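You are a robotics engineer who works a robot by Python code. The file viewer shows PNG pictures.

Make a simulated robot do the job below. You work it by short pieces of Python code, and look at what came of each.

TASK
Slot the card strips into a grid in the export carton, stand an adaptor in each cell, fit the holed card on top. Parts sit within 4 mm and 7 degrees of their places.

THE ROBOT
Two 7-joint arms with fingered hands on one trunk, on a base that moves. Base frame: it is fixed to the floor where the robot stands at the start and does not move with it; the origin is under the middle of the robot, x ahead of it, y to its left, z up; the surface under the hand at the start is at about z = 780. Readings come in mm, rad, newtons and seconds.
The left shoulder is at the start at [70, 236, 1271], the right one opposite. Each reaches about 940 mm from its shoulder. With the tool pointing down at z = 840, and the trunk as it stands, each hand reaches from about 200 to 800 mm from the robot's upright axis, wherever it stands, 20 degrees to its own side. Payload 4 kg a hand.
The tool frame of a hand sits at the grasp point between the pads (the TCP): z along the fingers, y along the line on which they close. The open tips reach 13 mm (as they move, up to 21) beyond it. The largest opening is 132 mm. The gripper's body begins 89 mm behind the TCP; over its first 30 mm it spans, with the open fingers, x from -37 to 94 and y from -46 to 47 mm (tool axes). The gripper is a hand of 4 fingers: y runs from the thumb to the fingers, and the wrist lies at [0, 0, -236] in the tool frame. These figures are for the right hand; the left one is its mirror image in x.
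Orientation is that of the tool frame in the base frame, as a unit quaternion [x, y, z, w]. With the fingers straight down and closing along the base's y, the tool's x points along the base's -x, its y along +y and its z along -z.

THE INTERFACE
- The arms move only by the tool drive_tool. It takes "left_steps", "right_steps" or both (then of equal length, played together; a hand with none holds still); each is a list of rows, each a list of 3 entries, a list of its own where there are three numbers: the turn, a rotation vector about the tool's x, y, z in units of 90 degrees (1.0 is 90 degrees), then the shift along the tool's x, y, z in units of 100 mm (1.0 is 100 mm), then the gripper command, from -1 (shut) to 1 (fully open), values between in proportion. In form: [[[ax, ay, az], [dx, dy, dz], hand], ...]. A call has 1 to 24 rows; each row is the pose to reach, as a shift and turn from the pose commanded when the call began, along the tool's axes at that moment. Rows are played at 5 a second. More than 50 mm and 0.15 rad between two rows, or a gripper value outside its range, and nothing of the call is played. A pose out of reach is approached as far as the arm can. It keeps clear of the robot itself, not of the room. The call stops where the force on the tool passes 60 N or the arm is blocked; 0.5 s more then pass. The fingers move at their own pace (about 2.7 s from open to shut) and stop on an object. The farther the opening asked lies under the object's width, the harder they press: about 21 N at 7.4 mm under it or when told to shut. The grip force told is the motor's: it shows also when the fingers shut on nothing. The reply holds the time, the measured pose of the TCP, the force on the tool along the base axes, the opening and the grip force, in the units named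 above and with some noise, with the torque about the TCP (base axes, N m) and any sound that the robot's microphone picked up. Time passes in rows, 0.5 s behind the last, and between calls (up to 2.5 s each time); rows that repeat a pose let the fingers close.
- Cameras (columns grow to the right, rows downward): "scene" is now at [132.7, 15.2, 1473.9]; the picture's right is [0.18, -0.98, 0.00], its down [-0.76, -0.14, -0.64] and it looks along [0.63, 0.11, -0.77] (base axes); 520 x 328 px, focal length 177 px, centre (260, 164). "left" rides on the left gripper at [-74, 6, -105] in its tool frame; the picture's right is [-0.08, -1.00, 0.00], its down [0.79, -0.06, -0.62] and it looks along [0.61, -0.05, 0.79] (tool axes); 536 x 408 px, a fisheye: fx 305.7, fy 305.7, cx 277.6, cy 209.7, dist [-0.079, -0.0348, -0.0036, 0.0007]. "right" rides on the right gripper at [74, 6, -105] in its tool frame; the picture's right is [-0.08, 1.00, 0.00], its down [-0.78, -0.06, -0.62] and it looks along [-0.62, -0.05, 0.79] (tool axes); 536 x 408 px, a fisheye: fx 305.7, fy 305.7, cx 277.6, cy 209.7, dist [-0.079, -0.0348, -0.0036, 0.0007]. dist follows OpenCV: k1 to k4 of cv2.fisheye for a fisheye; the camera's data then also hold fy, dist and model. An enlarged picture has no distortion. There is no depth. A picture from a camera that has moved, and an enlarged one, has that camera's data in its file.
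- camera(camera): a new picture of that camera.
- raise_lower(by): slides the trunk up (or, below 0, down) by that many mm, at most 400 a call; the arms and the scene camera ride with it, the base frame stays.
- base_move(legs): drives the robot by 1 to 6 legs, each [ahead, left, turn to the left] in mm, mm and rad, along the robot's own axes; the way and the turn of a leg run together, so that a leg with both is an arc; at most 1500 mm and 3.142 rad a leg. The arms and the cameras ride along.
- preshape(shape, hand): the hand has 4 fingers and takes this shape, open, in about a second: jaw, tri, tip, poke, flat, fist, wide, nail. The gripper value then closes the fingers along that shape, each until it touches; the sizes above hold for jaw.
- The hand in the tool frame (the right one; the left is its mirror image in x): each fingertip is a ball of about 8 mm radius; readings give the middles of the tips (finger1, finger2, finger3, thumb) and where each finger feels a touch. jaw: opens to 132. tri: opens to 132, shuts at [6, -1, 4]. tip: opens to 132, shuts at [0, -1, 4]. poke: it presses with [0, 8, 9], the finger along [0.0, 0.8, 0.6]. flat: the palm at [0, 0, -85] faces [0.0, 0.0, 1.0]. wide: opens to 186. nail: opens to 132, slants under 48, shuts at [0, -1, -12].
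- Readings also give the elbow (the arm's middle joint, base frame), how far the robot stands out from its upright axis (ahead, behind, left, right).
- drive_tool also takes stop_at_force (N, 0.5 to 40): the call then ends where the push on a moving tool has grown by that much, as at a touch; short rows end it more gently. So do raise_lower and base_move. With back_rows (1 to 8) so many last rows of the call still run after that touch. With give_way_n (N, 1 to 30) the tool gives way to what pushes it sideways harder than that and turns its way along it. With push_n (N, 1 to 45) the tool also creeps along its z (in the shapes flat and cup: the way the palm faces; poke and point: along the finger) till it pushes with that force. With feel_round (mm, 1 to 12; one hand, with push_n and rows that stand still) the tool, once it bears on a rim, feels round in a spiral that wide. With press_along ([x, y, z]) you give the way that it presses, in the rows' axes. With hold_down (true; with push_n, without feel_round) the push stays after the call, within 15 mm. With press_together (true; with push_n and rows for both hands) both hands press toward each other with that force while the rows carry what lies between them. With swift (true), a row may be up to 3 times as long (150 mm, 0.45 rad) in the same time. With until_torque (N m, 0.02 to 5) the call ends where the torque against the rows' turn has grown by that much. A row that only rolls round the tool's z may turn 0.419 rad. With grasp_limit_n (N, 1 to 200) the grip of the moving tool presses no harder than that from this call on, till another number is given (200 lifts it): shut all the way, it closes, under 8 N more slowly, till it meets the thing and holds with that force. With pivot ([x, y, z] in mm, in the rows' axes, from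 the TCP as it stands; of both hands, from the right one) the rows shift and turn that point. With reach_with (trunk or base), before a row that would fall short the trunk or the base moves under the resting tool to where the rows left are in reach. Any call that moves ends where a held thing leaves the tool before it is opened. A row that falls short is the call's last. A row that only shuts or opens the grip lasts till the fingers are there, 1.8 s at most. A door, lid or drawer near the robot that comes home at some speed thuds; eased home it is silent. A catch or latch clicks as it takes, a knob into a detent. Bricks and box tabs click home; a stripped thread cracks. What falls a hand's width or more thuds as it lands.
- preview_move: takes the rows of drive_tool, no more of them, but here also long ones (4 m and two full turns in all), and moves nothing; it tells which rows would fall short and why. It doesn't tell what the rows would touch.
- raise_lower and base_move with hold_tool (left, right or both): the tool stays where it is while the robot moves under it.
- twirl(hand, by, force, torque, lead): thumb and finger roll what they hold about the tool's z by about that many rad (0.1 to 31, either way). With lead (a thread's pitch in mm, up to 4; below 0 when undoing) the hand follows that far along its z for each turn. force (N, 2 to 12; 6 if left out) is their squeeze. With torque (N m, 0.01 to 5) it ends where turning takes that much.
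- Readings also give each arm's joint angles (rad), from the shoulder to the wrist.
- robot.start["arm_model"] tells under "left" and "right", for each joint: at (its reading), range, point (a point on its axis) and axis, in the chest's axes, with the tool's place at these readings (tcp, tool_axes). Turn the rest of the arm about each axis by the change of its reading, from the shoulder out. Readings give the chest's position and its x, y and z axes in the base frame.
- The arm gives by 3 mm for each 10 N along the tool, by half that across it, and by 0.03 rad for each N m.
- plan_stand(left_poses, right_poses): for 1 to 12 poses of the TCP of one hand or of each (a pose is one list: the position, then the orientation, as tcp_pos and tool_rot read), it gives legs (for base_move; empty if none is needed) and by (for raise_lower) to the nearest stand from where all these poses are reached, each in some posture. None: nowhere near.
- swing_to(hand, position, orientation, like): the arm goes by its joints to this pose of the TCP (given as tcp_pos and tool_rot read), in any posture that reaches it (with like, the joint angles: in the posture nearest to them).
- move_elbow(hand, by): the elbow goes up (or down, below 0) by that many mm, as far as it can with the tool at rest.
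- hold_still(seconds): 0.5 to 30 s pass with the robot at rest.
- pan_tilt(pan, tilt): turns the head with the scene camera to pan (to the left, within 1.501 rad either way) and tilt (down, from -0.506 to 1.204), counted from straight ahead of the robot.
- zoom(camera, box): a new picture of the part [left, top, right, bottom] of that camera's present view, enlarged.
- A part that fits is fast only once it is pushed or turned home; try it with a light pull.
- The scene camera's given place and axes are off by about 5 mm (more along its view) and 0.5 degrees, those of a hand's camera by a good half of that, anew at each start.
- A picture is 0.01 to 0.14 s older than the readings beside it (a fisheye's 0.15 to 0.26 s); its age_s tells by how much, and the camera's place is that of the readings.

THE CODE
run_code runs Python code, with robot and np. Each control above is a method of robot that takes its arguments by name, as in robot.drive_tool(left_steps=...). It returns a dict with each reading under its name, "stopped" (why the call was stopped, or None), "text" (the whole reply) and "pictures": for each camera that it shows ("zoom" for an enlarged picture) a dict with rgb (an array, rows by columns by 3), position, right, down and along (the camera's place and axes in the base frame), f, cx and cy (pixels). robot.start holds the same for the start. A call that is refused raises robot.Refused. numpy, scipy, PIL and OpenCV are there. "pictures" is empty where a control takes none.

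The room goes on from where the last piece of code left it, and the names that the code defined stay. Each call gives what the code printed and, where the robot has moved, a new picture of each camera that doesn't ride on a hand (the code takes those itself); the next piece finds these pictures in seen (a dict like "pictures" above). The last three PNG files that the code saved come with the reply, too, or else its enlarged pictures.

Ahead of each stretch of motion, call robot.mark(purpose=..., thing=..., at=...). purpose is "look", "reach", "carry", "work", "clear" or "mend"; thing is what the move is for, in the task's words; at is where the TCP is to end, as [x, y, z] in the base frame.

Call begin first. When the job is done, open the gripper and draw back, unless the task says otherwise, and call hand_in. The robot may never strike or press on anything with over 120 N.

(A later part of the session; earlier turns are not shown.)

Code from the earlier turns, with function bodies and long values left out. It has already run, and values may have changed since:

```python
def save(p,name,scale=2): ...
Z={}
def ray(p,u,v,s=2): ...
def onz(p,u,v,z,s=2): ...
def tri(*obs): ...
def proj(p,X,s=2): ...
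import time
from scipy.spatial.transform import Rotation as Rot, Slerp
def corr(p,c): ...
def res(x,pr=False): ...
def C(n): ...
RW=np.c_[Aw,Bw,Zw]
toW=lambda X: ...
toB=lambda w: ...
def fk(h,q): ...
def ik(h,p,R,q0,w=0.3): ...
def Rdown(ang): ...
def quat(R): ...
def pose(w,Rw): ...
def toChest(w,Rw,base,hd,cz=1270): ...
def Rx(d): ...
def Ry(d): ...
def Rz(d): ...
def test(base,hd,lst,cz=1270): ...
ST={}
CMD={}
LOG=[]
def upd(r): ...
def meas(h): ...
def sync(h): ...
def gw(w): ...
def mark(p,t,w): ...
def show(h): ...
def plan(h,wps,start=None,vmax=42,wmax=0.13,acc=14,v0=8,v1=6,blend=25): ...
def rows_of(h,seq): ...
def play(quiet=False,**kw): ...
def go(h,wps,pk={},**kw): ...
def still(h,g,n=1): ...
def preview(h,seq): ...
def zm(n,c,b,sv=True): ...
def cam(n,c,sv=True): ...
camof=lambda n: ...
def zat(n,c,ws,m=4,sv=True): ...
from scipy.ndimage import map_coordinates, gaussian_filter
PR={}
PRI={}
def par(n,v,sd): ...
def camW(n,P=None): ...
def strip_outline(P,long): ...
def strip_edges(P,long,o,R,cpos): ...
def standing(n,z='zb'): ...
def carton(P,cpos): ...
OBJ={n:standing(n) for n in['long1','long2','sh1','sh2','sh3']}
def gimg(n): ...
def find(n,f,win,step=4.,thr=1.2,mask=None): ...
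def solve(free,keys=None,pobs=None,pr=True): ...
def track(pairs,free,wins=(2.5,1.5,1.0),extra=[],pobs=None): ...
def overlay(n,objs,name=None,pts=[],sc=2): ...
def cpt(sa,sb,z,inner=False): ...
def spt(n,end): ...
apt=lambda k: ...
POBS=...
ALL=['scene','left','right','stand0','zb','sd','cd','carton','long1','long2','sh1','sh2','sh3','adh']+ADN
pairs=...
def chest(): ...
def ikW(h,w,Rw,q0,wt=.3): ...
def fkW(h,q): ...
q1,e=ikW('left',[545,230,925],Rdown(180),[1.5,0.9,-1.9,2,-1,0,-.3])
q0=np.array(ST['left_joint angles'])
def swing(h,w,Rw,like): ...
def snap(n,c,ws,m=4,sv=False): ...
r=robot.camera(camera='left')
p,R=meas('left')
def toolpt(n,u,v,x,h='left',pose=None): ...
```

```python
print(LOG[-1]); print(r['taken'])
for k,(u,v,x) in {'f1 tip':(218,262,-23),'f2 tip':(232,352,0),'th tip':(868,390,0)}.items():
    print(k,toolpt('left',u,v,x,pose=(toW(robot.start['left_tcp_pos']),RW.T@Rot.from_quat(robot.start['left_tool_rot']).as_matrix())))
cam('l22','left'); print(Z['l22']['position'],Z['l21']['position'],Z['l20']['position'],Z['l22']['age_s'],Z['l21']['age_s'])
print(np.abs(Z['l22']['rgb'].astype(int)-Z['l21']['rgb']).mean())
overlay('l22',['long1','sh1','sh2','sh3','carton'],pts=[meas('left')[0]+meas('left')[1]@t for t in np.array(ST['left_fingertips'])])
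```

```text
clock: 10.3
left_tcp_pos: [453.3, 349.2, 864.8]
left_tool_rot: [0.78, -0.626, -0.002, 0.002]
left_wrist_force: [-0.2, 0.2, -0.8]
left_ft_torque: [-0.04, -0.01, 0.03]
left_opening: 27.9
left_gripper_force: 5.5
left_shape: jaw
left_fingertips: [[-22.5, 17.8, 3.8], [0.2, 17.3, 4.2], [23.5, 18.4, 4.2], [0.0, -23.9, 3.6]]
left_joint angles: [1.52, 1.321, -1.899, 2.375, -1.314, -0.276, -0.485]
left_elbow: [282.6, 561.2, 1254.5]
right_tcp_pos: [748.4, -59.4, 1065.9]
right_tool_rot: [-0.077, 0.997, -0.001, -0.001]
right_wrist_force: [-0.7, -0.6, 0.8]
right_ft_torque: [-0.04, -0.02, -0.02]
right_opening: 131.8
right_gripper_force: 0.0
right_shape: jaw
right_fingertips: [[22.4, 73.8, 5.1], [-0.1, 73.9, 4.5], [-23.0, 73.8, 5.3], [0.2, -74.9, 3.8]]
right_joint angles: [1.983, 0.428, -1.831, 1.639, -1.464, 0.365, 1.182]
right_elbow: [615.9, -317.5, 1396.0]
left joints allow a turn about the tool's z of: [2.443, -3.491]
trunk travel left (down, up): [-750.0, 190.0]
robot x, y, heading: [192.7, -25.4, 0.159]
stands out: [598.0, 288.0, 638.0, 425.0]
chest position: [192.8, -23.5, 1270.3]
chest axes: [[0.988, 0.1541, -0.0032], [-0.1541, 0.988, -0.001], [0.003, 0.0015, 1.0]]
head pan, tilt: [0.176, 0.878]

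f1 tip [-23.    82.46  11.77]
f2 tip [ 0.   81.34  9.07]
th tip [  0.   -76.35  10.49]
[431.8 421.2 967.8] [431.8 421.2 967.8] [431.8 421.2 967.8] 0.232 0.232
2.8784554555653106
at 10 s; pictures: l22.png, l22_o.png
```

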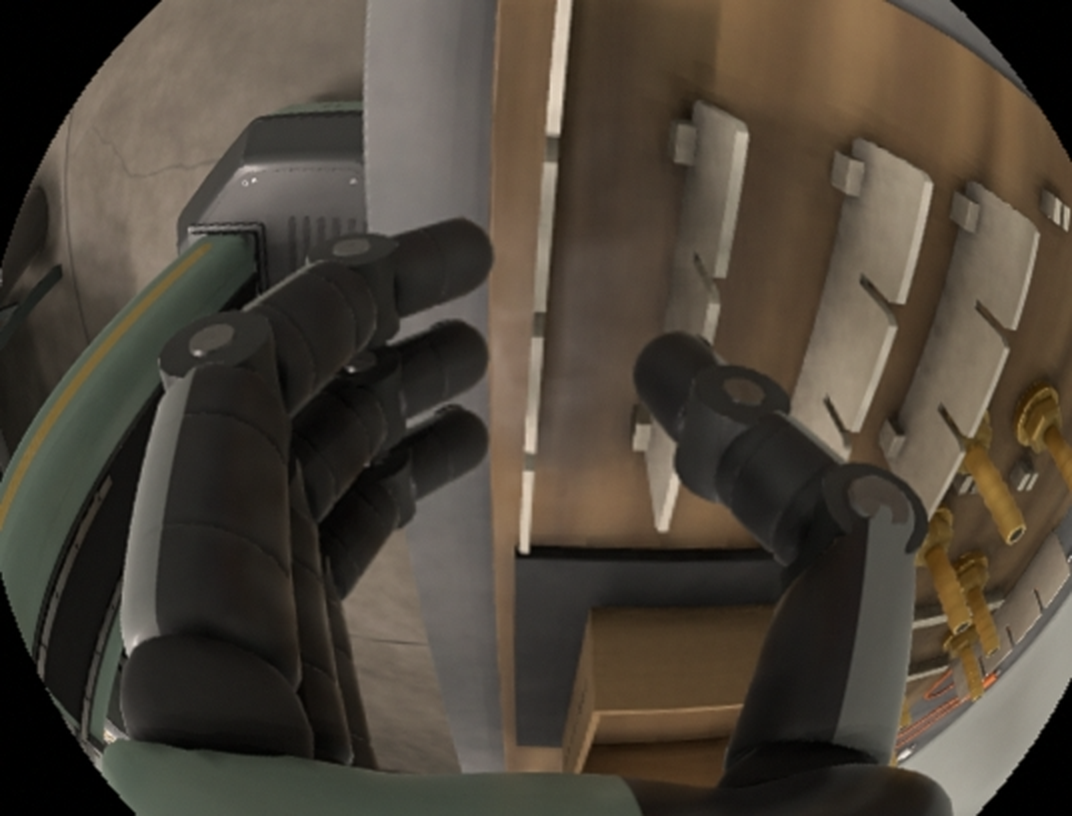

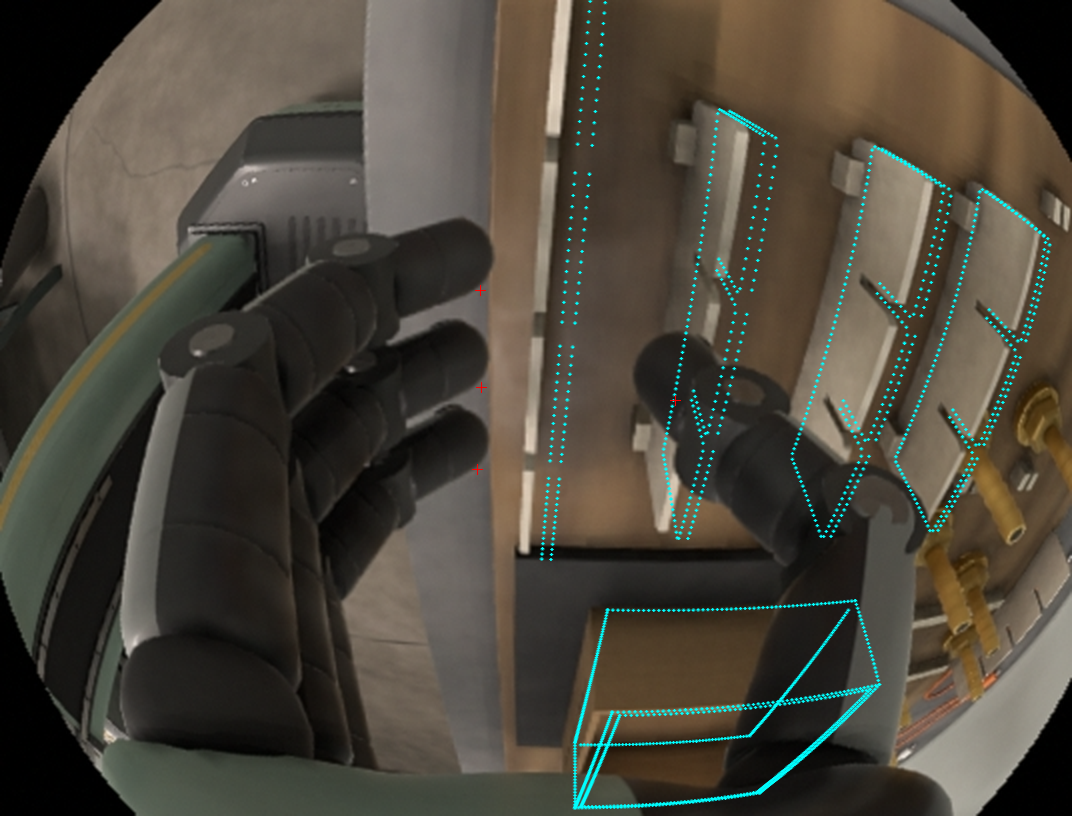

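```python
Z['l22']['pg']=Z['l20']['pg']
for n,g in [('left','pgl0'),('l1','pgl0'),('l10','pgl1'),('l11','pgl1'),('l12','pgl1'),('right','pgr0'),('r1','pgr0'),('r2','pgr0'),('r12','pgr1')]:
    Z[n]['pg']=g; par(g,np.zeros(6),[.3,.3,.3,.08,.08,.08])
PRI['left']=(np.zeros(6),np.array([3,3,3,.3,.3,.3]));PRI['right']=(np.zeros(6),np.array([3,3,3,.3,.3,.3]));PRI['scene']=(np.zeros(6),np.array([5,5,8,.5,.5,.5]))
PRI['sd']=(np.array([46,3,45,3.6,1.5,175.5,130.5]),np.array([1,.2,.1,.3,.3,1,1]))
POBS+=[('l20',spt('long1',1),60,218),('l20',spt('sh1',1),283,488),('l20',spt('sh2',1),591,505),('l20',spt('sh3',1),889,523),('l20',spt('long1',-1),9,999),('l20',spt('sh1',-1),163,975),
 ('l22',cpt(-1,1,'top'),597,712),('l22',cpt(-1,1,'bot'),591,609),('l20',apt('ad1'),764,1032),('l20',apt('ad2'),1049,1004),
 ('l12',apt('ad1'),101,723),('l12',apt('ad2'),276,680),('l12',apt('ad3'),100,491),('l12',apt('ad6'),514,380),('l12',apt('ad8'),738,477),('l12',apt('ad9'),859,639),
 ('s12',apt('ad2'),62,491),('s12',apt('ad6'),283,294),('s12',apt('ad7'),617,146),('s12',apt('ad8'),605,377),('s12',apt('ad9'),916,524)]
def PG(): return [k for k in PR if k.startswith('pg')]
solve(ALL+PG(),[])
pairs+=[('l20',o) for o in['long1','sh1','sh2','sh3']]
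track(pairs,ALL+PG(),wins=(1.0,0.8))
overlay('l22',['long1','sh1','sh2','sh3','carton'],pts=[meas('left')[0]+meas('left')[1]@t for t in np.array(ST['left_fingertips'])])
print([(k,PR[k]) for k in PG()])
```

```text
scene [ 2.21 18.51 -1.81  1.53  0.48 -1.  ] +- [1.96 1.73 1.91 0.1  0.16 0.14]
left [ 0.81  5.94  6.65  1.64 -1.29  0.27] +- [0.71 1.08 1.3  0.13 0.14 0.16]
right [ -0.63   3.05 -10.18  -1.22  -0.37  -0.85] +- [1.36 1.63 1.66 0.15 0.16 0.16]
stand0 [-6.61 -3.38  0.12] +- [0.49 0.51 0.06]
zb [783.14] +- [1.79]
sd [ 45.69   3.    45.     3.6    1.26 178.1  129.22] +- [0.95 0.2  0.1  0.3  0.24 0.57 0.5 ]
cd [187.24 144.87   4.53 795.46 801.79 852.09] +- [0.58 0.57 0.25 1.65 1.99 1.56]
carton [622.6  -35.02   1.04] +- [0.84 0.74 0.18]
long1 [517.08 229.15  -1.11  -0.01] +- [0.6  0.52 0.19 0.3 ]
long2 [908.78   4.49   1.51   0.01] +- [1.25 1.19 0.31 0.3 ]
sh1 [560.63 219.08   0.24  -0.05] +- [0.95 0.47 0.21 1.  ]
sh2 [617.27 219.1    0.86  -0.04] +- [0.96 0.48 0.21 1.  ]
sh3 [673.06 218.56   2.12  -0.04] +- [0.98 0.54 0.23 1.  ]
adh [70.25] +- [1.01]
ad1 [703.74 168.57] +- [0.68 0.64]
ad2 [750.74 132.46] +- [0.72 0.72]
ad3 [776.14 191.51] +- [0.8  0.84]
ad4 [858.12 262.84] +- [1.43 1.22]
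ad5 [867.32 196.26] +- [1.43 1.19]
ad6 [801.12  64.7 ] +- [0.86 0.88]
ad7 [868.99 -20.35] +- [1.21 1.12]
ad8 [782.06 -25.89] +- [0.95 0.93]
ad9 [ 741.93 -110.87] +- [1.06 1.01]
ad10 [ 865.08 -155.41] +- [1.84 1.46]
ad11 [ 827.62 -254.5 ] +- [1.97 1.56]
ad12 [ 879.09 -335.33] +- [3.83 2.53]
r1/(673, 521) 2 3.08; r1/(566, 862) 2 2.69; d/(487, 138) 2 2.36; r1/(152, 955) 2 2.63; r1/(556, 505) 2 3.81; a/(125, 502) 2 5.57; l1/(843, 645) 2 3.16; r1/(945, 312) 2 1.84; a/(260, 385) 2 7.74; l1/(212, 535) 2 4.63; l1/(797, 411) 2 3.90; a/(294, 248) 2 9.30; l1/(139, 191) 2 6.88; a/(680, 228) 2 2.30; l1/(810, 25) 2 9.17; a/(695, 104) 2 5.25; r1/(782, 742) 2 4.66; b/(408, 338) 2 19.85; r1/(849, 828) 2 13.03; b/(594, 305) 2 46.47; r1/(670, 892) 2 28.33; b/(388, 221) 2 3.40; r1/(824, 931) 2 3.17; b/(724, 169) 2 2.84; r1/(523, 1023) 2 2.11; r12/(939, 492) 2 2.46; c/(345, 235) 2 2.19; s2/(553, 532) 2 3.62; c/(571, 298) 2 3.88; s11/(193, 469) 2 3.79; s11/(826, 528) 2 3.21; s11/(215, 541) 2 5.78; s11/(806, 597) 2 4.92; s11/(208, 459) 2 3.50; l11/(85, 978) 2 3.00; l11/(833, 983) 2 7.96; l11/(214, 807) 2 5.51; l11/(812, 800) 2 9.82; l11/(197, 537) 2 9.44; l11/(863, 528) 2 5.54; l11/(175, 199) 2 22.67; l11/(926, 189) 2 4.11; s10/(742, 547) 2 5.80; s10/(336, 366) 2 4.45; s10/(742, 398) 2 5.14; s10/(403, 206) 2 7.82; s10/(789, 234) 2 6.57; s10/(464, 62) 2 12.39; s10/(835, 87) 2 7.48; s2/(105, 302) 2 3.04; s2/(756, 278) 2 3.18; r12/(101, 923) 2 2.95; l10/(730, 33) 2 12.89; l10/(847, 39) 2 45.60; l20/(60, 218) 2 3.38; l20/(283, 488) 2 4.41; l20/(591, 505) 2 15.96; l20/(889, 523) 2 28.60; l20/(9, 999) 2 16.91; l20/(163, 975) 2 15.11; l22/(597, 712) 2 18.81; l22/(591, 609) 2 20.69; l20/(764, 1032) 2 22.81; l20/(1049, 1004) 2 135.06; l12/(101, 723) 2 17.58; l12/(276, 680) 2 63.83; l12/(100, 491) 2 4.99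; l12/(514, 380) 2 9.20; l12/(738, 477) 2 7.50; l12/(859, 639) 2 3.32; s12/(62, 491) 2 67.59; s12/(283, 294) 2 2.69; s12/(617, 146) 2 2.90; s12/(916, 524) 2 2.95
scene [ 4.8  17.38 -0.84  1.4   0.36 -0.92] +- [1.36 1.22 1.61 0.04 0.12 0.13]
left [ 0.86  6.38  7.33  1.64 -1.17  0.34] +- [0.52 0.98 1.23 0.08 0.12 0.14]
right [ -0.64   3.01 -10.58  -1.17  -0.44  -0.93] +- [1.02 1.43 1.5  0.1  0.14 0.15]
stand0 [-5.45 -2.83  0.1 ] +- [0.3  0.44 0.03]
zb [783.27] +- [1.52]
sd [ 46.01   3.17  45.07   3.28   1.19 177.8  128.8 ] +- [0.18 0.05 0.08 0.14 0.1  0.35 0.28]
cd [187.48 144.09   4.21 795.88 800.26 852.83] +- [0.36 0.29 0.07 1.52 1.52 1.48]
carton [622.32 -35.7    0.78] +- [0.71 0.54 0.16]
long1 [517.27 228.49  -1.22  -0.14] +- [0.43 0.43 0.17 0.15]
long2 [907.96   3.5    1.56   0.26] +- [0.88 1.04 0.2  0.24]
sh1 [560.62 218.41   0.15   0.28] +- [0.4  0.38 0.17 0.17]
sh2 [617.54 218.51   0.93  -0.16] +- [0.41 0.38 0.17 0.16]
sh3 [672.06 217.86   2.23   0.77] +- [0.42 0.45 0.18 0.18]
adh [70.38] +- [0.31]
ad1 [703.43 167.92] +- [0.53 0.57]
ad2 [750.24 131.66] +- [0.56 0.65]
ad3 [775.42 190.61] +- [0.62 0.77]
ad4 [857.41 261.63] +- [1.2  1.11]
ad5 [866.45 195.21] +- [1.22 1.1 ]
ad6 [800.3   63.75] +- [0.67 0.78]
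ad7 [867.73 -21.03] +- [1.01 1.  ]
ad8 [781.3  -26.62] +- [0.8 0.8]
ad9 [ 741.22 -111.55] +- [0.96 0.83]
ad10 [ 863.56 -155.38] +- [1.66 1.3 ]
ad11 [ 826.12 -254.07] +- [1.79 1.34]
ad12 [ 878.56 -334.81] +- [3.57 2.33]
s10/long1 118 0.72; s10/sh1 73 0.64; s10/sh2 83 0.85; l11/long1 101 0.65; l11/sh1 61 0.72; l11/sh2 57 0.42; a/long1 109 0.67; a/sh1 95 0.65; a/sh2 105 0.45; l1/long1 76 0.13; l1/sh1 54 0.41; l1/sh2 63 0.90; s10/sh3 68 0.66; l11/sh3 50 0.82; s11/carton 380 0.29; l12/carton 353 0.48; d/carton 430 0.28; r1/carton 402 0.26; s12/long2 63 0.47; s2/long2 134 0.27; l20/long1 32 1.04; l20/sh1 37 0.85; l20/sh2 48 0.77; l20/sh3 50 0.70; r1/(566, 862) 2 2.18; r1/(556, 505) 2 3.10; a/(125, 502) 2 4.71; a/(692, 480) 2 3.42; r1/(945, 312) 2 2.43; a/(260, 385) 2 7.41; l1/(212, 535) 2 4.65; a/(663, 363) 2 2.34; l1/(797, 411) 2 3.44; a/(294, 248) 2 8.64; l1/(139, 191) 2 6.19; l1/(810, 25) 2 9.00; r1/(843, 613) 2 2.06; a/(695, 104) 2 5.25; r1/(782, 742) 2 4.47; b/(408, 338) 2 20.06; r1/(849, 828) 2 12.33; b/(594, 305) 2 46.12; r1/(670, 892) 2 28.71; b/(388, 221) 2 3.93; r1/(824, 931) 2 3.02; b/(724, 169) 2 3.38; r1/(523, 1023) 2 2.16; r12/(939, 492) 2 2.58; c/(345, 235) 2 2.55; s2/(553, 532) 2 4.00; c/(571, 298) 2 3.60; s11/(193, 469) 2 3.65; s11/(215, 541) 2 5.35; s11/(806, 597) 2 4.26; l11/(85, 978) 2 3.52; l11/(833, 983) 2 6.99; l11/(214, 807) 2 4.88; l11/(812, 800) 2 8.17; l11/(197, 537) 2 8.10; l11/(863, 528) 2 3.23; l11/(175, 199) 2 22.48; l11/(926, 189) 2 3.85; s10/(175, 488) 2 3.18; s10/(742, 547) 2 6.60; s10/(336, 366) 2 3.57; s10/(742, 398) 2 5.36; s10/(403, 206) 2 6.86; s10/(789, 234) 2 4.79; s10/(464, 62) 2 11.82; s10/(835, 87) 2 6.18; s2/(105, 302) 2 3.04; r12/(101, 923) 2 3.21; l10/(730, 33) 2 12.59; l10/(847, 39) 2 45.67; l20/(60, 218) 2 3.09; l20/(283, 488) 2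 4.46; l20/(591, 505) 2 16.54; l20/(889, 523) 2 27.62; l20/(9, 999) 2 17.01; l20/(163, 975) 2 15.38; l22/(597, 712) 2 19.96; l22/(591, 609) 2 21.25; l20/(764, 1032) 2 22.38; l20/(1049, 1004) 2 136.10; l12/(101, 723) 2 17.13; l12/(276, 680) 2 64.06; l12/(100, 491) 2 4.88; l12/(514, 380) 2 9.01; l12/(738, 477) 2 7.99; l12/(859, 639) 2 4.19; s12/(62, 491) 2 68.65; s12/(283, 294) 2 2.05; s12/(617, 146) 2 2.42; s12/(916, 524) 2 2.21
[('pg_left_10.3', array([ 0.06,  0.41, -0.45,  0.7 , -1.49,  1.6 ])), ('pg_scene_10.3', array([-0.,  0., -0.,  0., -0., -0.])), ('pgl0', array([ 0.08, -0.33,  0.31, -0.01,  0.3 , -0.34])), ('pgl1', array([-0.12, -0.01,  0.22, -0.57,  1.11, -1.23])), ('pgr0', array([ 0.25, -0.25, -0.36,  0.13,  0.16, -0.07])), ('pgr1', array([-0.26,  0.28,  0.25, -0.21, -0.19,  0.  ]))]
at 10 s; pictures: l22_o.png
```

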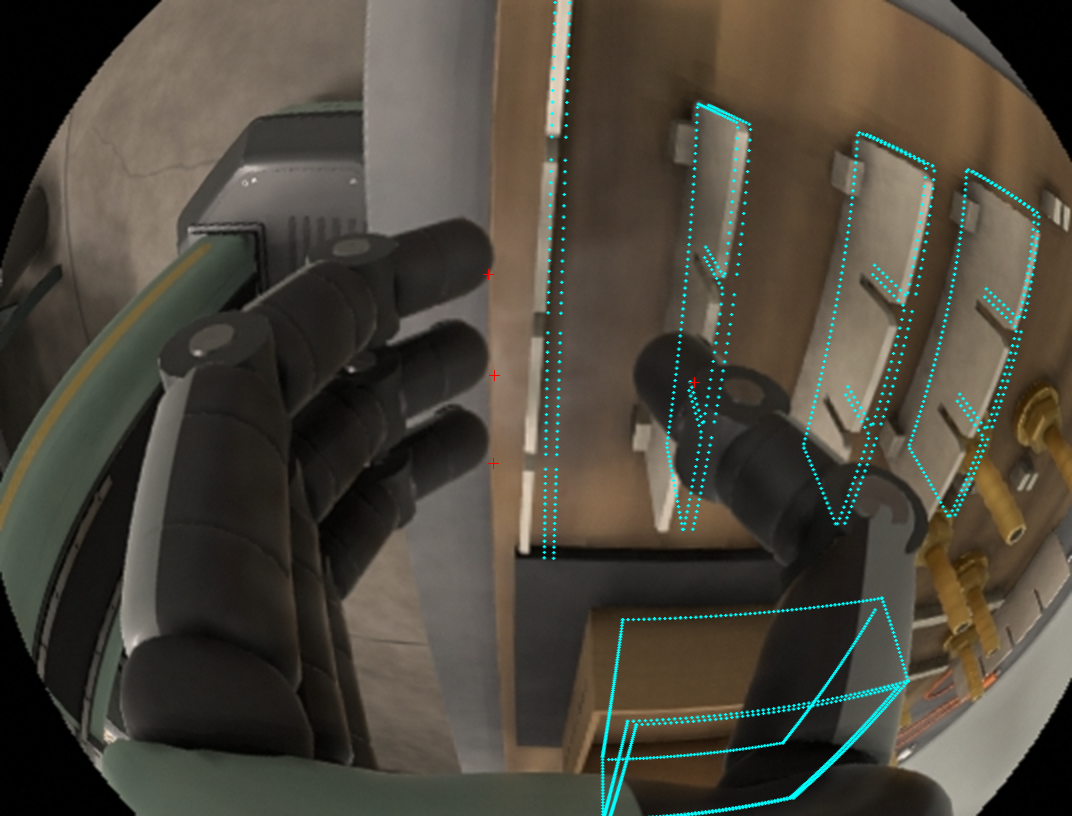

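```python
POBS=[(n,apt('ad3') if (n,u,v)==('l20',1049,1004) else f,u,v) for n,f,u,v in POBS]
for k in PG(): PR[k][:]=0
import io,contextlib
with contextlib.redirect_stdout(io.StringIO()): solve(ALL+PG(),[])
track(pairs,ALL+PG(),wins=(1.0,0.8))
overlay('l22',['long1','sh1','sh2','sh3','carton'],pts=[meas('left')[0]+meas('left')[1]@t for t in np.array(ST['left_fingertips'])])
print([(k,PR[k]) for k in PG()])
```

```text
scene [ 1.5   5.87  2.72  0.32  0.76 -0.26] +- [1.21 1.15 1.52 0.03 0.11 0.13]
left [ 0.17  2.37  5.77  0.28  0.06 -0.11] +- [0.48 0.96 1.21 0.07 0.11 0.13]
right [-3.7   1.95 -5.32 -0.06  0.07 -0.29] +- [0.93 1.39 1.45 0.1  0.13 0.14]
stand0 [-1.3  -0.43 -0.02] +- [0.24 0.42 0.02]
zb [787.61] +- [1.5]
sd [ 45.89   3.13  45.17   3.61   1.66 176.44 131.16] +- [0.13 0.03 0.07 0.09 0.08 0.3  0.23]
cd [185.84 140.87   3.95 797.73 800.28 854.95] +- [0.31 0.24 0.06 1.5  1.5  1.48]
carton [620.45 -35.5   -0.18] +- [0.7  0.49 0.16]
long1 [519.4  228.32  -0.82  -0.01] +- [0.39 0.4  0.16 0.09]
long2 [894.96  -0.2    0.46   0.06] +- [0.78 0.96 0.18 0.18]
sh1 [562.72 218.95   0.47  -0.12] +- [0.37 0.35 0.17 0.12]
sh2 [618.02 219.33   0.49  -0.16] +- [0.36 0.35 0.16 0.09]
sh3 [673.25 219.7    0.49   0.02] +- [0.37 0.42 0.17 0.11]
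adh [70.41] +- [0.27]
ad1 [710.83 172.15] +- [0.5  0.57]
ad2 [724.26 106.41] +- [0.56 0.61]
ad3 [772.33 186.52] +- [0.54 0.68]
ad4 [851.42 252.94] +- [1.12 1.06]
ad5 [858.83 187.13] +- [1.14 1.06]
ad6 [794.46  60.76] +- [0.62 0.75]
ad7 [856.64 -24.61] +- [0.94 0.94]
ad8 [774.56 -28.54] +- [0.77 0.74]
ad9 [ 734.77 -111.89] +- [0.95 0.76]
ad10 [ 848.73 -155.79] +- [1.58 1.21]
ad11 [ 810.87 -251.55] +- [1.71 1.23]
ad12 [ 857.22 -328.07] +- [3.33 2.16]
s10/long1 174 0.12; s10/sh1 122 0.15; s10/sh2 126 0.14; l11/long1 165 0.10; l11/sh1 122 0.13; l11/sh2 104 0.11; a/long1 166 0.18; a/sh1 124 0.14; a/sh2 128 0.18; l1/long1 123 0.08; l1/sh1 54 0.23; l1/sh2 92 0.10; s10/sh3 128 0.13; l11/sh3 87 0.16; s11/carton 433 0.16; l12/carton 350 0.18; d/carton 434 0.16; r1/carton 445 0.11; s12/long2 162 0.19; s2/long2 165 0.22; l20/long1 68 0.09; l20/sh1 88 0.15; l20/sh2 119 0.12; l20/sh3 128 0.16; r1/(566, 862) 2 2.11; r1/(556, 505) 2 2.22; a/(692, 480) 2 3.44; a/(680, 228) 2 2.21; r1/(843, 613) 2 2.76; r1/(782, 742) 2 3.41; s10/(835, 87) 2 2.69; l20/(163, 975) 2 2.12
[('pg_left_10.3', array([ 0.1 ,  0.39, -0.44, -0.08,  0.11,  0.01])), ('pg_scene_10.3', array([-0.,  0., -0., -0., -0.,  0.])), ('pgl0', array([-0.01, -0.03, -0.27,  0.12, -0.  , -0.01])), ('pgl1', array([-0.08, -0.33,  0.77, -0.01, -0.1 ,  0.  ])), ('pgr0', array([-0.03, -0.22, -0.28,  0.09,  0.08, -0.05])), ('pgr1', array([-0.01,  0.24,  0.23, -0.1 , -0.07,  0.03]))]
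at 10 s; pictures: l22_o.png
```

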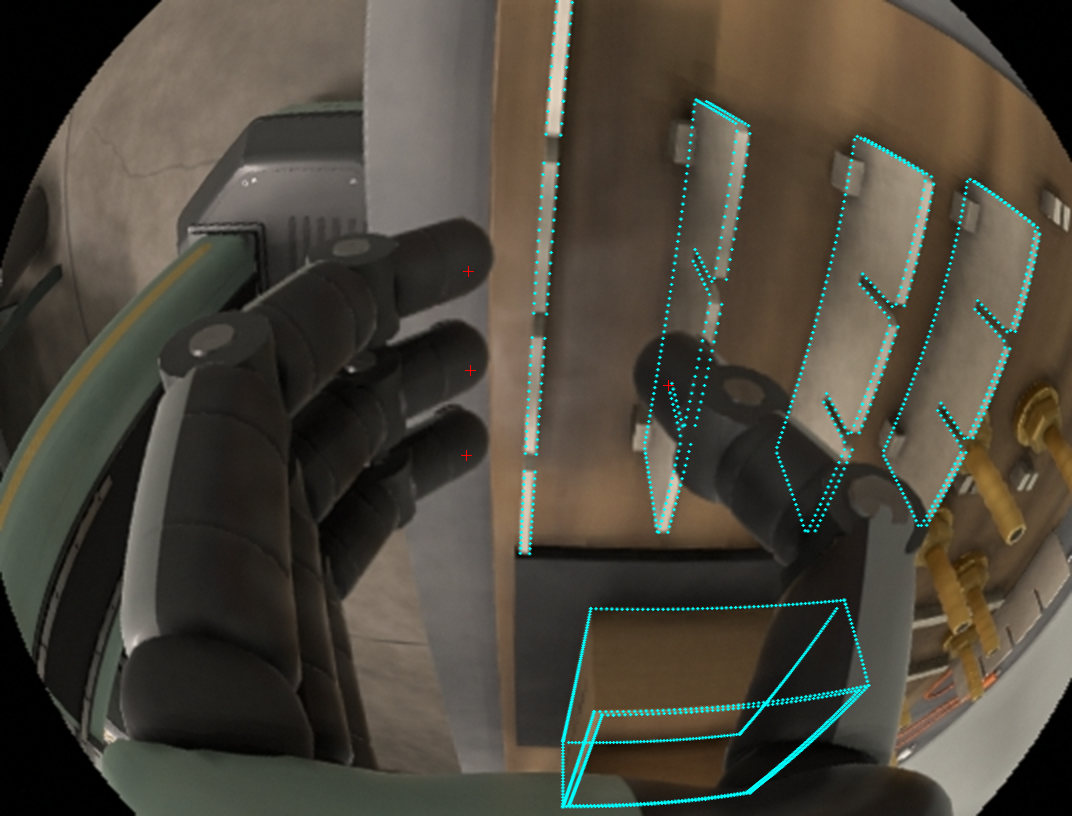

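```python
for k,(u,v,x) in {'f1 tip':(458,254,-23),'f2 tip':(456,353,0),'f3 tip':(458,437,23),'th tip':(668,366,0),'f1 dip':(350,247,-33),'f1 pip':(211,341,-34),'th dip':(743,391,-10),'th pip':(877,497,-11),'f1 dip out':(307,262,-33),'f1 pip out':(160,358,-34),'th dip out':(790,402,-10),'th pip out':(924,520,-11)}.items():
    print(k,toolpt('l22',u,v,x))
p0=(toW(robot.start['left_tcp_pos']),RW.T@Rot.from_quat(robot.start['left_tool_rot']).as_matrix())
for k,(u,v,x) in {'f1 tip':(214,264,-23),'f2 tip':(230,352,0),'th tip':(868,390,0),'f1 dip':(176,270,-33),'f1 pip':(126,367,-34)}.items():
    print(k,toolpt('left',u,v,x,pose=p0))
zm('l23','left',[60,90,260,290]); zm('l24','left',[300,140,480,320])
p,R=meas('left')
snap('r20','right',[p+[60,0,80],p+[-60,0,80],p+[60,0,-30],p+[-60,0,-30]],sv=True)
```

```text
f1 tip [-23.    20.91  11.04]
f2 tip [ 0.   21.22 10.54]
f3 tip [23.   21.06 10.01]
th tip [  0.   -25.07  11.16]
f1 dip [-33.    36.16 -10.58]
f1 pip [-34.    45.88 -42.85]
th dip [-10.   -34.32 -11.29]
th pip [-11.   -51.77 -39.92]
f1 dip out [-33.    41.72 -16.7 ]
f1 pip out [-34.    52.46 -46.97]
th dip out [-10.   -43.55 -13.61]
th pip out [-11.   -60.11 -45.46]
f1 tip [-23.    73.82   2.28]
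f2 tip [ 0.   74.71  3.8 ]
th tip [  0.   -75.53   5.92]
f1 dip [-33.    66.32 -22.5 ]
f1 pip [-34.    55.1  -53.17]
at 10 s; pictures: l23.png, l24.png, r20.png
```

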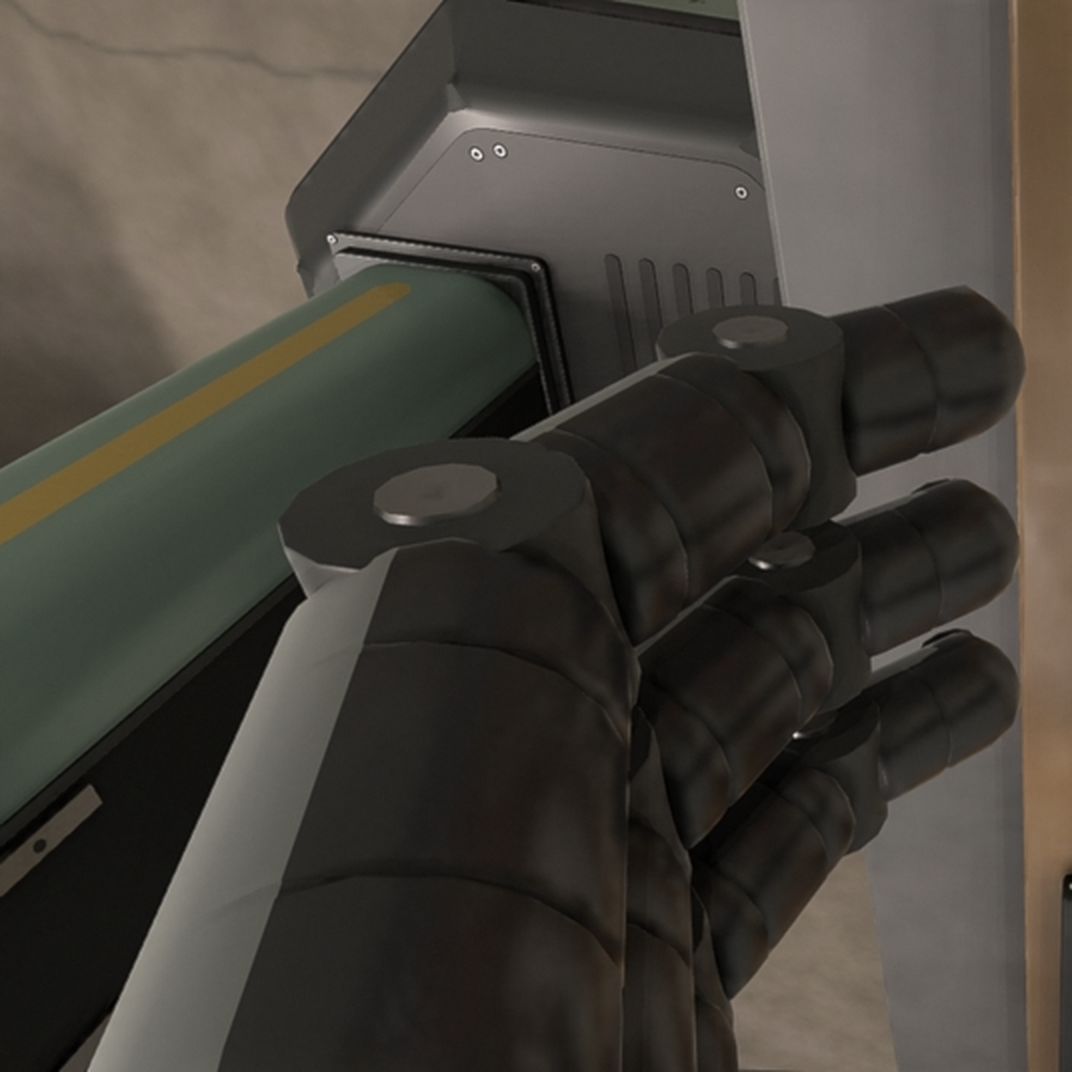

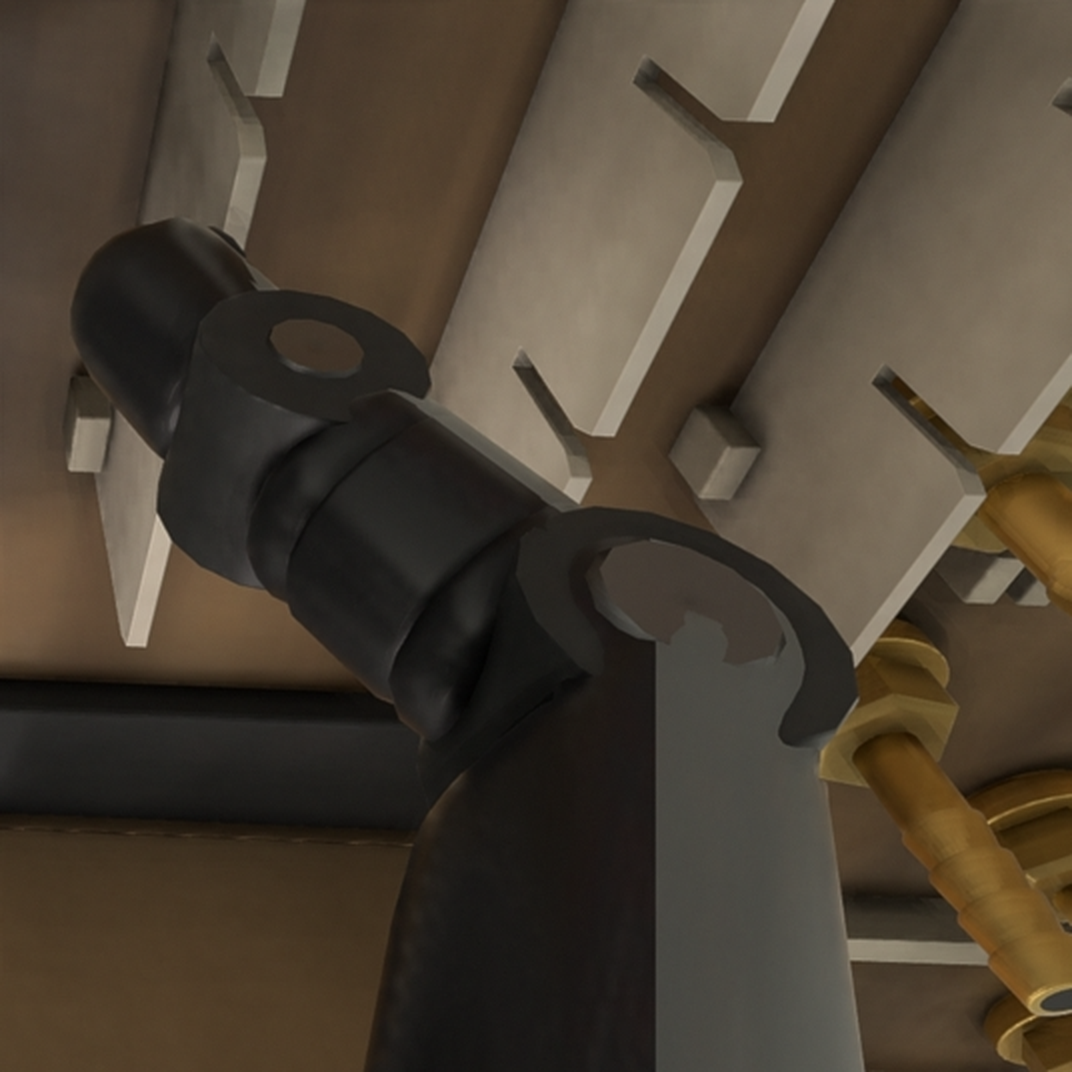

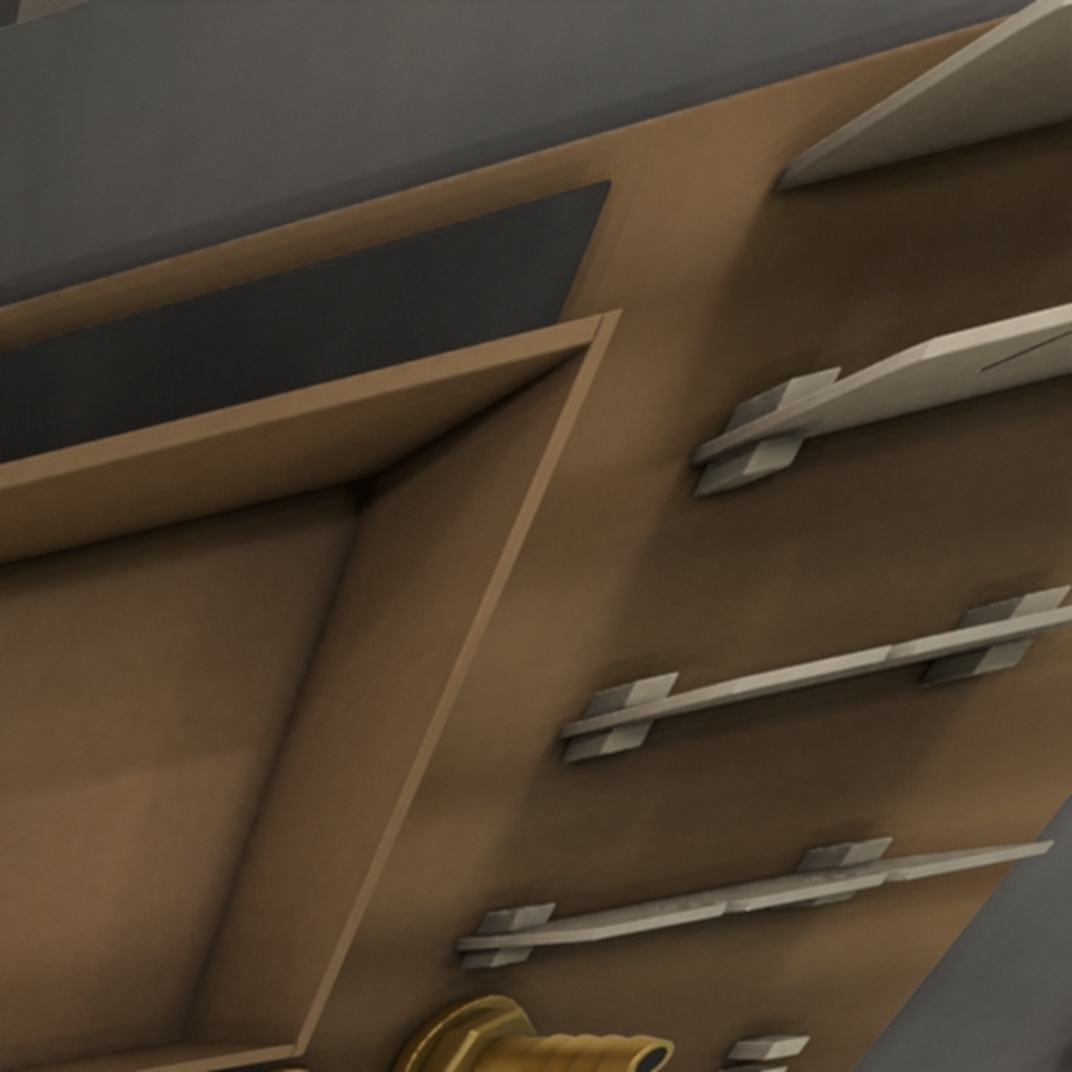

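```python
a,b,y,_=PR['long1']; Rg=Rdown(180+y); zt=PR['zb'][0]+46
tgt=np.array([a-1.2,b+8,zt-3.5])
seq=plan('left',[(tgt+[0,0,16],Rg,gw(16)),(tgt,Rg,gw(16))],vmax=10,v1=3,blend=8)
play(left=seq+[seq[-1]]*2); print(ST['left_fingertips'])
snap('l25','left',[[520,310,835],[520,140,789],[560,140,835],[480,290,835]])
track([('l25','long1')],['long1',Z['l25']['pg']],wins=(1.5,1),extra=[k for k in pairs if k[1]=='long1'],pobs=[])
overlay('l25',['long1','sh1'],pts=[meas('left')[0]+meas('left')[1]@t for t in np.array(ST['left_fingertips'])])
print(PR[Z['l25']['pg']])
```

```text
left W[518.26 235.66 829.5 ] err[ 0.06 -0.66 -0.61] rot[-0.16  0.02  0.03] F[-0.76  0.7   0.4 ] open 17.1 gf 0.0 q[ 1.49  1.31 -1.99  2.32 -1.2  -0.36 -0.55] stop=None t=11.6
[[-23.5, 16.3, 5.6], [0.1, 16.0, 4.4], [23.2, 16.5, 4.7], [0.5, -17.7, 3.0]]
long1 [519.4  228.36  -0.83  -0.02] +- [0.05 0.07 0.03 0.07]
l25/long1 69 0.19; s10/long1 174 0.14; l11/long1 165 0.09; a/long1 166 0.18; l1/long1 123 0.09; l20/long1 68 0.08
[ 0.01  0.02 -0.02 -0.01  0.05 -0.06]
at 12 s; pictures: scene, l25_o.png
```

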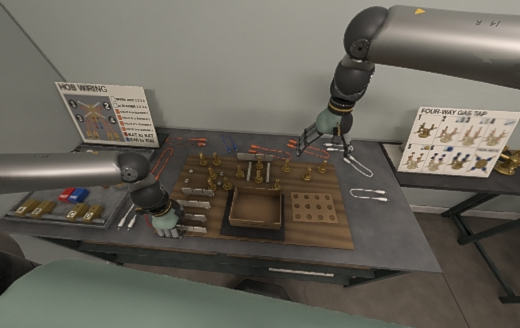

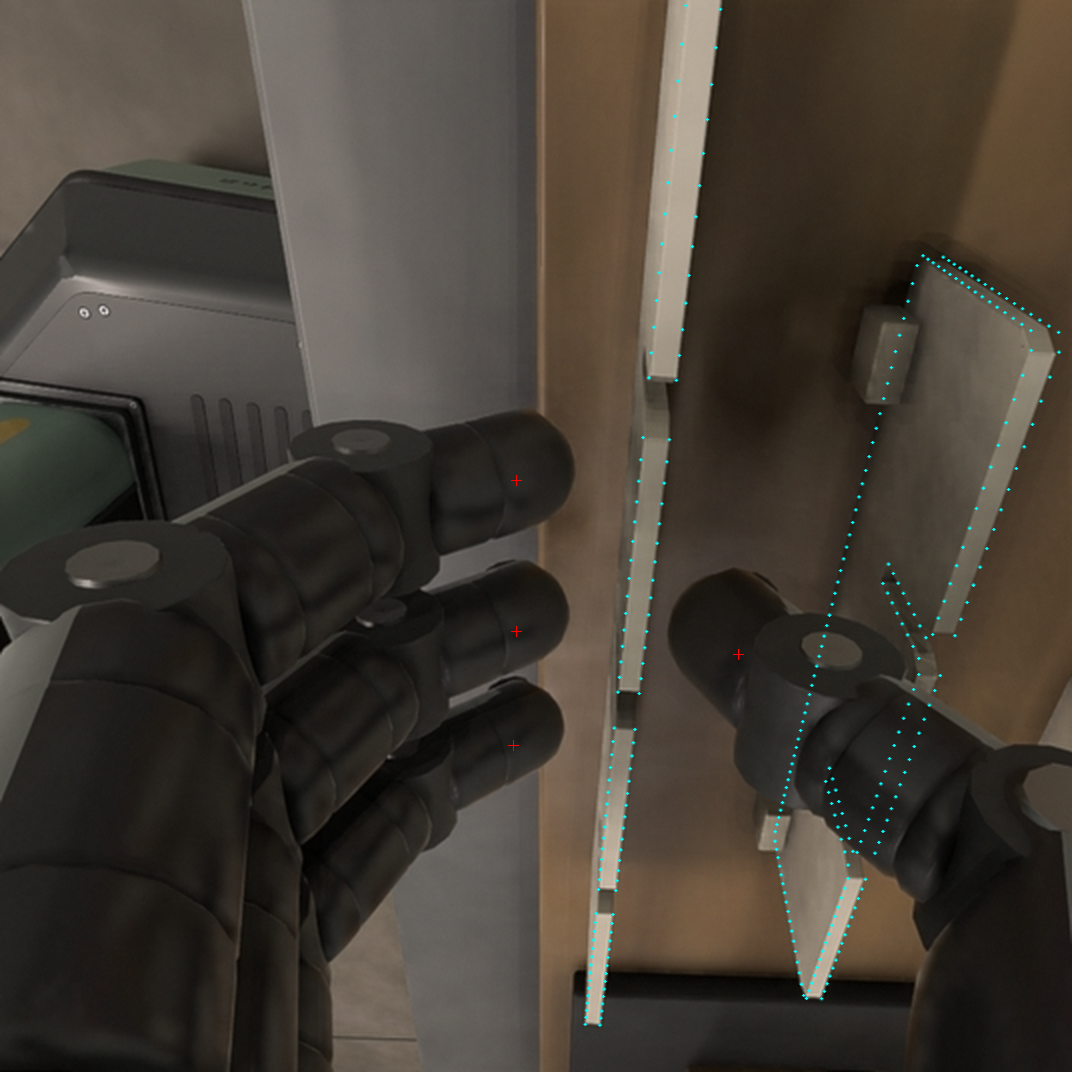

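```python
r=play(left=still('left',-1,3),grasp_limit_n=15); print(r['text'].split('right_tcp')[0])
def held(n,h,long):
    """strip in the hand: params = offset of its middle (tool frame) and small rotation; BASE[n]= nominal axes in tool frame"""
    def mk(pic):
        def f(P,cpos):
            p,R=Z[pic]['tool'][h]; x=P[n]; Rs=R@Rot.from_rotvec(np.radians(x[3:])).as_matrix()@BASE[n]
            return strip_edges(P,long,p+R@x[:3]-Rs[:,2]*P['sd'][0]/2,Rs,cpos)
        return f
    return mk
BASE={}; MK={}
def inhand(n,h,long,mid,Rs,base):
    p,R=meas(h); BASE[n]=base
    par(n,np.r_[R.T@(mid-p),np.degrees(Rot.from_matrix(R.T@Rs@base.T).as_rotvec())],[3,3,4,4,3,3]); MK[n]=held(n,h,long)
def see(n,pics,wins=(2,1.2,.8),free=[],more=[]):
    prs=[]
    for pic in pics: OBJ[n+'@'+pic]=MK[n](pic); prs.append((pic,n+'@'+pic))
    track(prs+more,[n]+free+list({Z[p]['pg'] for p in pics}),wins=wins,pobs=[])
a,b,y,_=PR['long1']
inhand('H1','left',True,np.array([a,b,PR['zb'][0]+23]),Rz(y),Rdown(180).T)
print(PR['H1'])
snap('l26','left',[[520,320,835],[520,140,789],[540,140,835],[500,290,835]])
snap('s26','scene',[[520,320,835],[500,130,789],[560,140,860],[560,290,860]])
see('H1',['l26','s26'])
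overlay('l26',['H1@l26']);overlay('s26',['H1@s26'])
```

```text
left W[518.21 235.88 829.3 ] err[ 0.01 -0.44 -0.81] rot[-0.07  0.09  0.03] F[-0.    0.41  0.3 ] open 0.6 gf 15.2 q[ 1.49  1.31 -1.99  2.32 -1.2  -0.36 -0.55] stop=None t=13.2
  | left_touch: [[-23.4, 1.2, 3.8], [0.4, 1.7, 4.0], [22.9, 1.0, 3.6], [0.1, -1.6, 3.5]]
clock: 13.2
left_tcp_pos: [447.6, 351.9, 829.3]
left_tool_rot: [0.782, -0.623, 0.0, 0.001]
left_wrist_force: [-0.1, 0.4, 0.3]
left_mean force: [-0.04, 0.08, 0.07]
left_ft_torque: [0.02, 0.0, 0.04]
left_opening: 0.6
left_gripper_force: 15.2
left_shape: jaw
left_fingertips: [[-23.1, 6.7, 5.7], [0.2, 7.3, 5.4], [22.4, 7.8, 5.2], [-0.9, -7.5, 3.2]]
left_touch: [[-23.4, 1.2, 3.8], [0.4, 1.7, 4.0], [22.9, 1.0, 3.6], [0.1, -1.6, 3.5]]
left_joint angles: [1.485, 1.314, -1.993, 2.323, -1.201, -0.356, -0.553]
left_elbow: [287.0, 559.4, 1250.1]

[ 7.48 -1.32 18.69  0.09 -0.07  0.04]
H1 [ 7.62 -0.2  15.62 -2.26 -1.48 -0.72] +- [0.77 0.36 1.52 0.26 0.55 0.12]
l26/H1@l26 55 0.20; s26/H1@s26 72 0.33
at 13 s; pictures: scene, l26_o.png, s26_o.png
```

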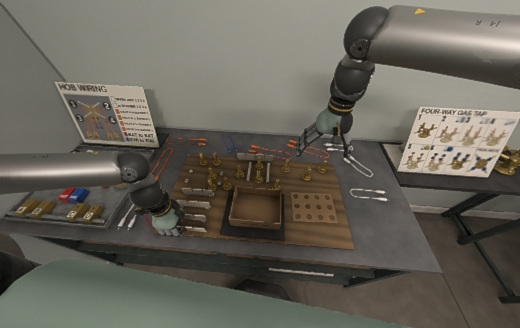

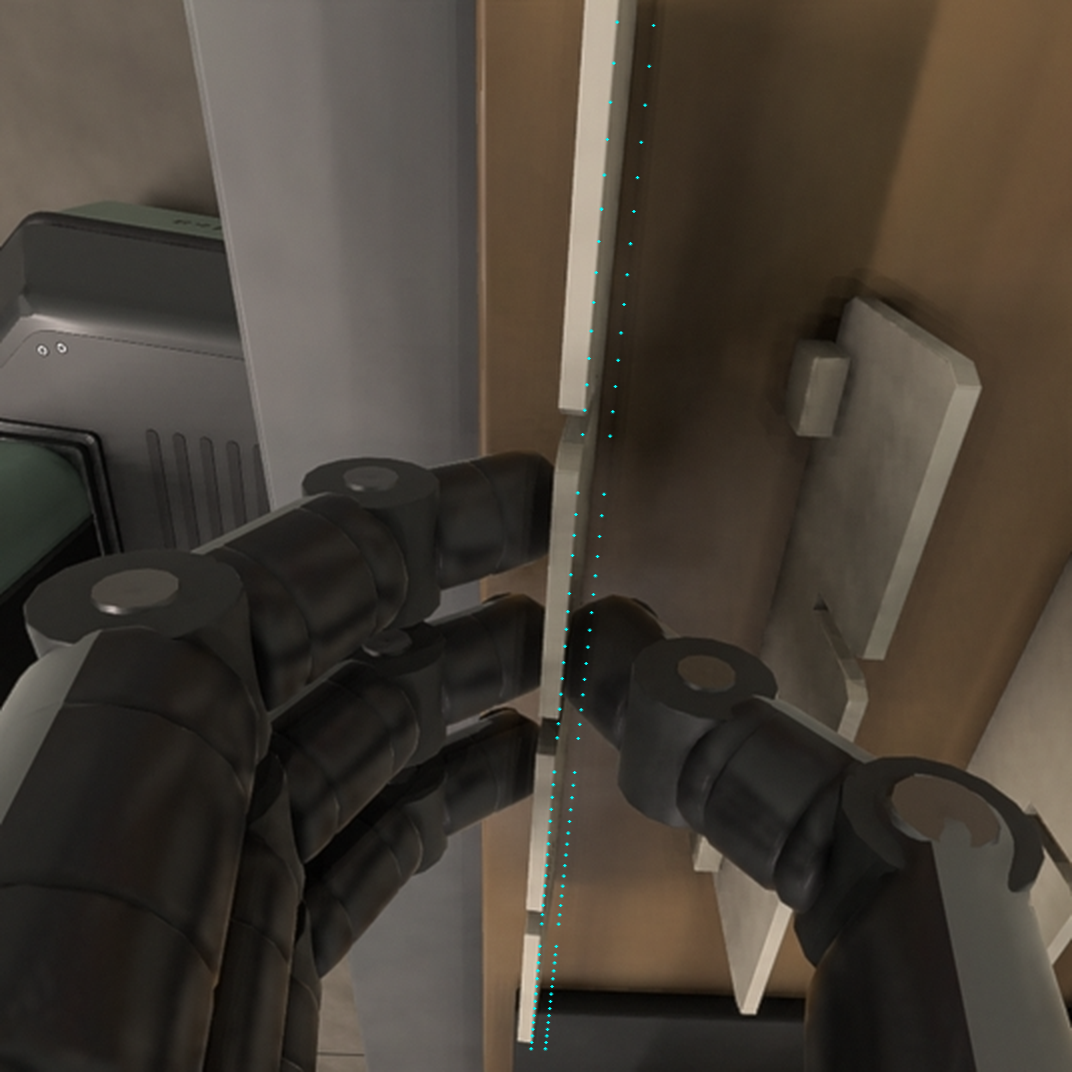

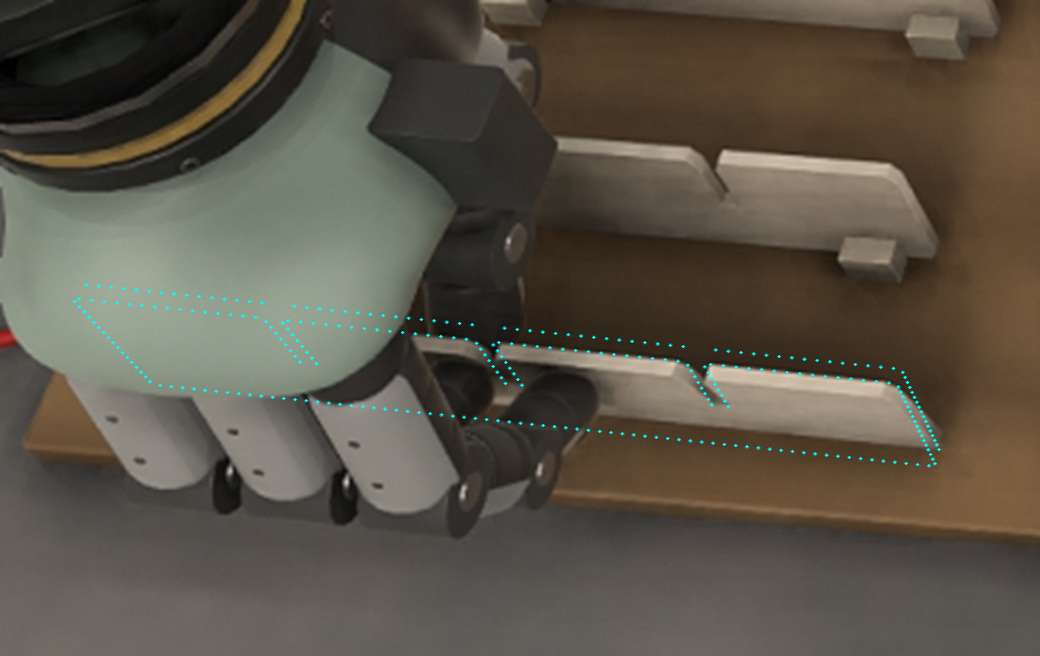

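```python
def score(n,pics,P):
    tot=0
    for pic in pics:
        p=Z[pic]
        if 'gx' not in p:
            g=gimg(pic); p['gy'],p['gx']=np.gradient(gaussian_filter(g.mean(0),1.0))
        q=QC[pic];f=MK[n](pic) if n in MK else OBJ[n];E,V=f(P,q['position']);E=E[V]
        if not len(E): continue
        L=np.linalg.norm(E[:,1]-E[:,0],axis=1);m=np.maximum(2,(L/4).astype(int));i=np.repeat(np.arange(len(E)),m);t=np.concatenate([(np.arange(k)+.5)/k for k in m])
        X=E[i,0]+t[:,None]*(E[i,1]-E[i,0]);uv=proj(q,X,1);d=proj(q,X+(E[i,1]-E[i,0])/L[i,None],1)-uv;d/=np.linalg.norm(d,axis=1)[:,None]+1e-9
        c=[uv[:,1]-.5,uv[:,0]-.5];gx=map_coordinates(p['gx'],c,order=1);gy=map_coordinates(p['gy'],c,order=1)
        tot+=np.minimum(np.abs(-d[:,1]*gx+d[:,0]*gy),10).sum()
    return tot
from scipy.optimize import differential_evolution
QC={}
def coarse(n,pics,rng):
    for pic in pics: QC[pic]=camW(pic)
    x0=PR[n].copy();rng=np.array(rng,float)
    s=differential_evolution(lambda x:-score(n,pics,{**PR,n:x0+x*rng}),[(-1,1)]*len(x0),popsize=14,maxiter=70,tol=.004,seed=1,polish=False)
    PR[n]=x0+s.x*rng; PRI[n]=(PR[n].copy(),PRI[n][1]); print('coarse',PR[n],round(-s.fun))
PR['H1']=PRI['H1'][0].copy(); PR[Z['l26']['pg']][:]=0;PR[Z['s26']['pg']][:]=0
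t0=time.time();coarse('H1',['l26','s26'],[2,3,3,10,2,2]);print(time.time()-t0)
see('H1',['l26','s26'],wins=(1,.7))
overlay('l26',['H1@l26']);overlay('s26',['H1@s26'])
```

```text
coarse [ 7.74 -0.7  17.94  6.37 -0.33 -0.78] 1626
9.293806552886963
H1 [ 7.35 -0.69 17.91  6.19 -0.75 -0.58] +- [0.71 0.33 1.38 0.16 0.45 0.08]
l26/H1@l26 72 0.19; s26/H1@s26 105 0.14
at 13 s; pictures: l26_o.png, s26_o.png
```

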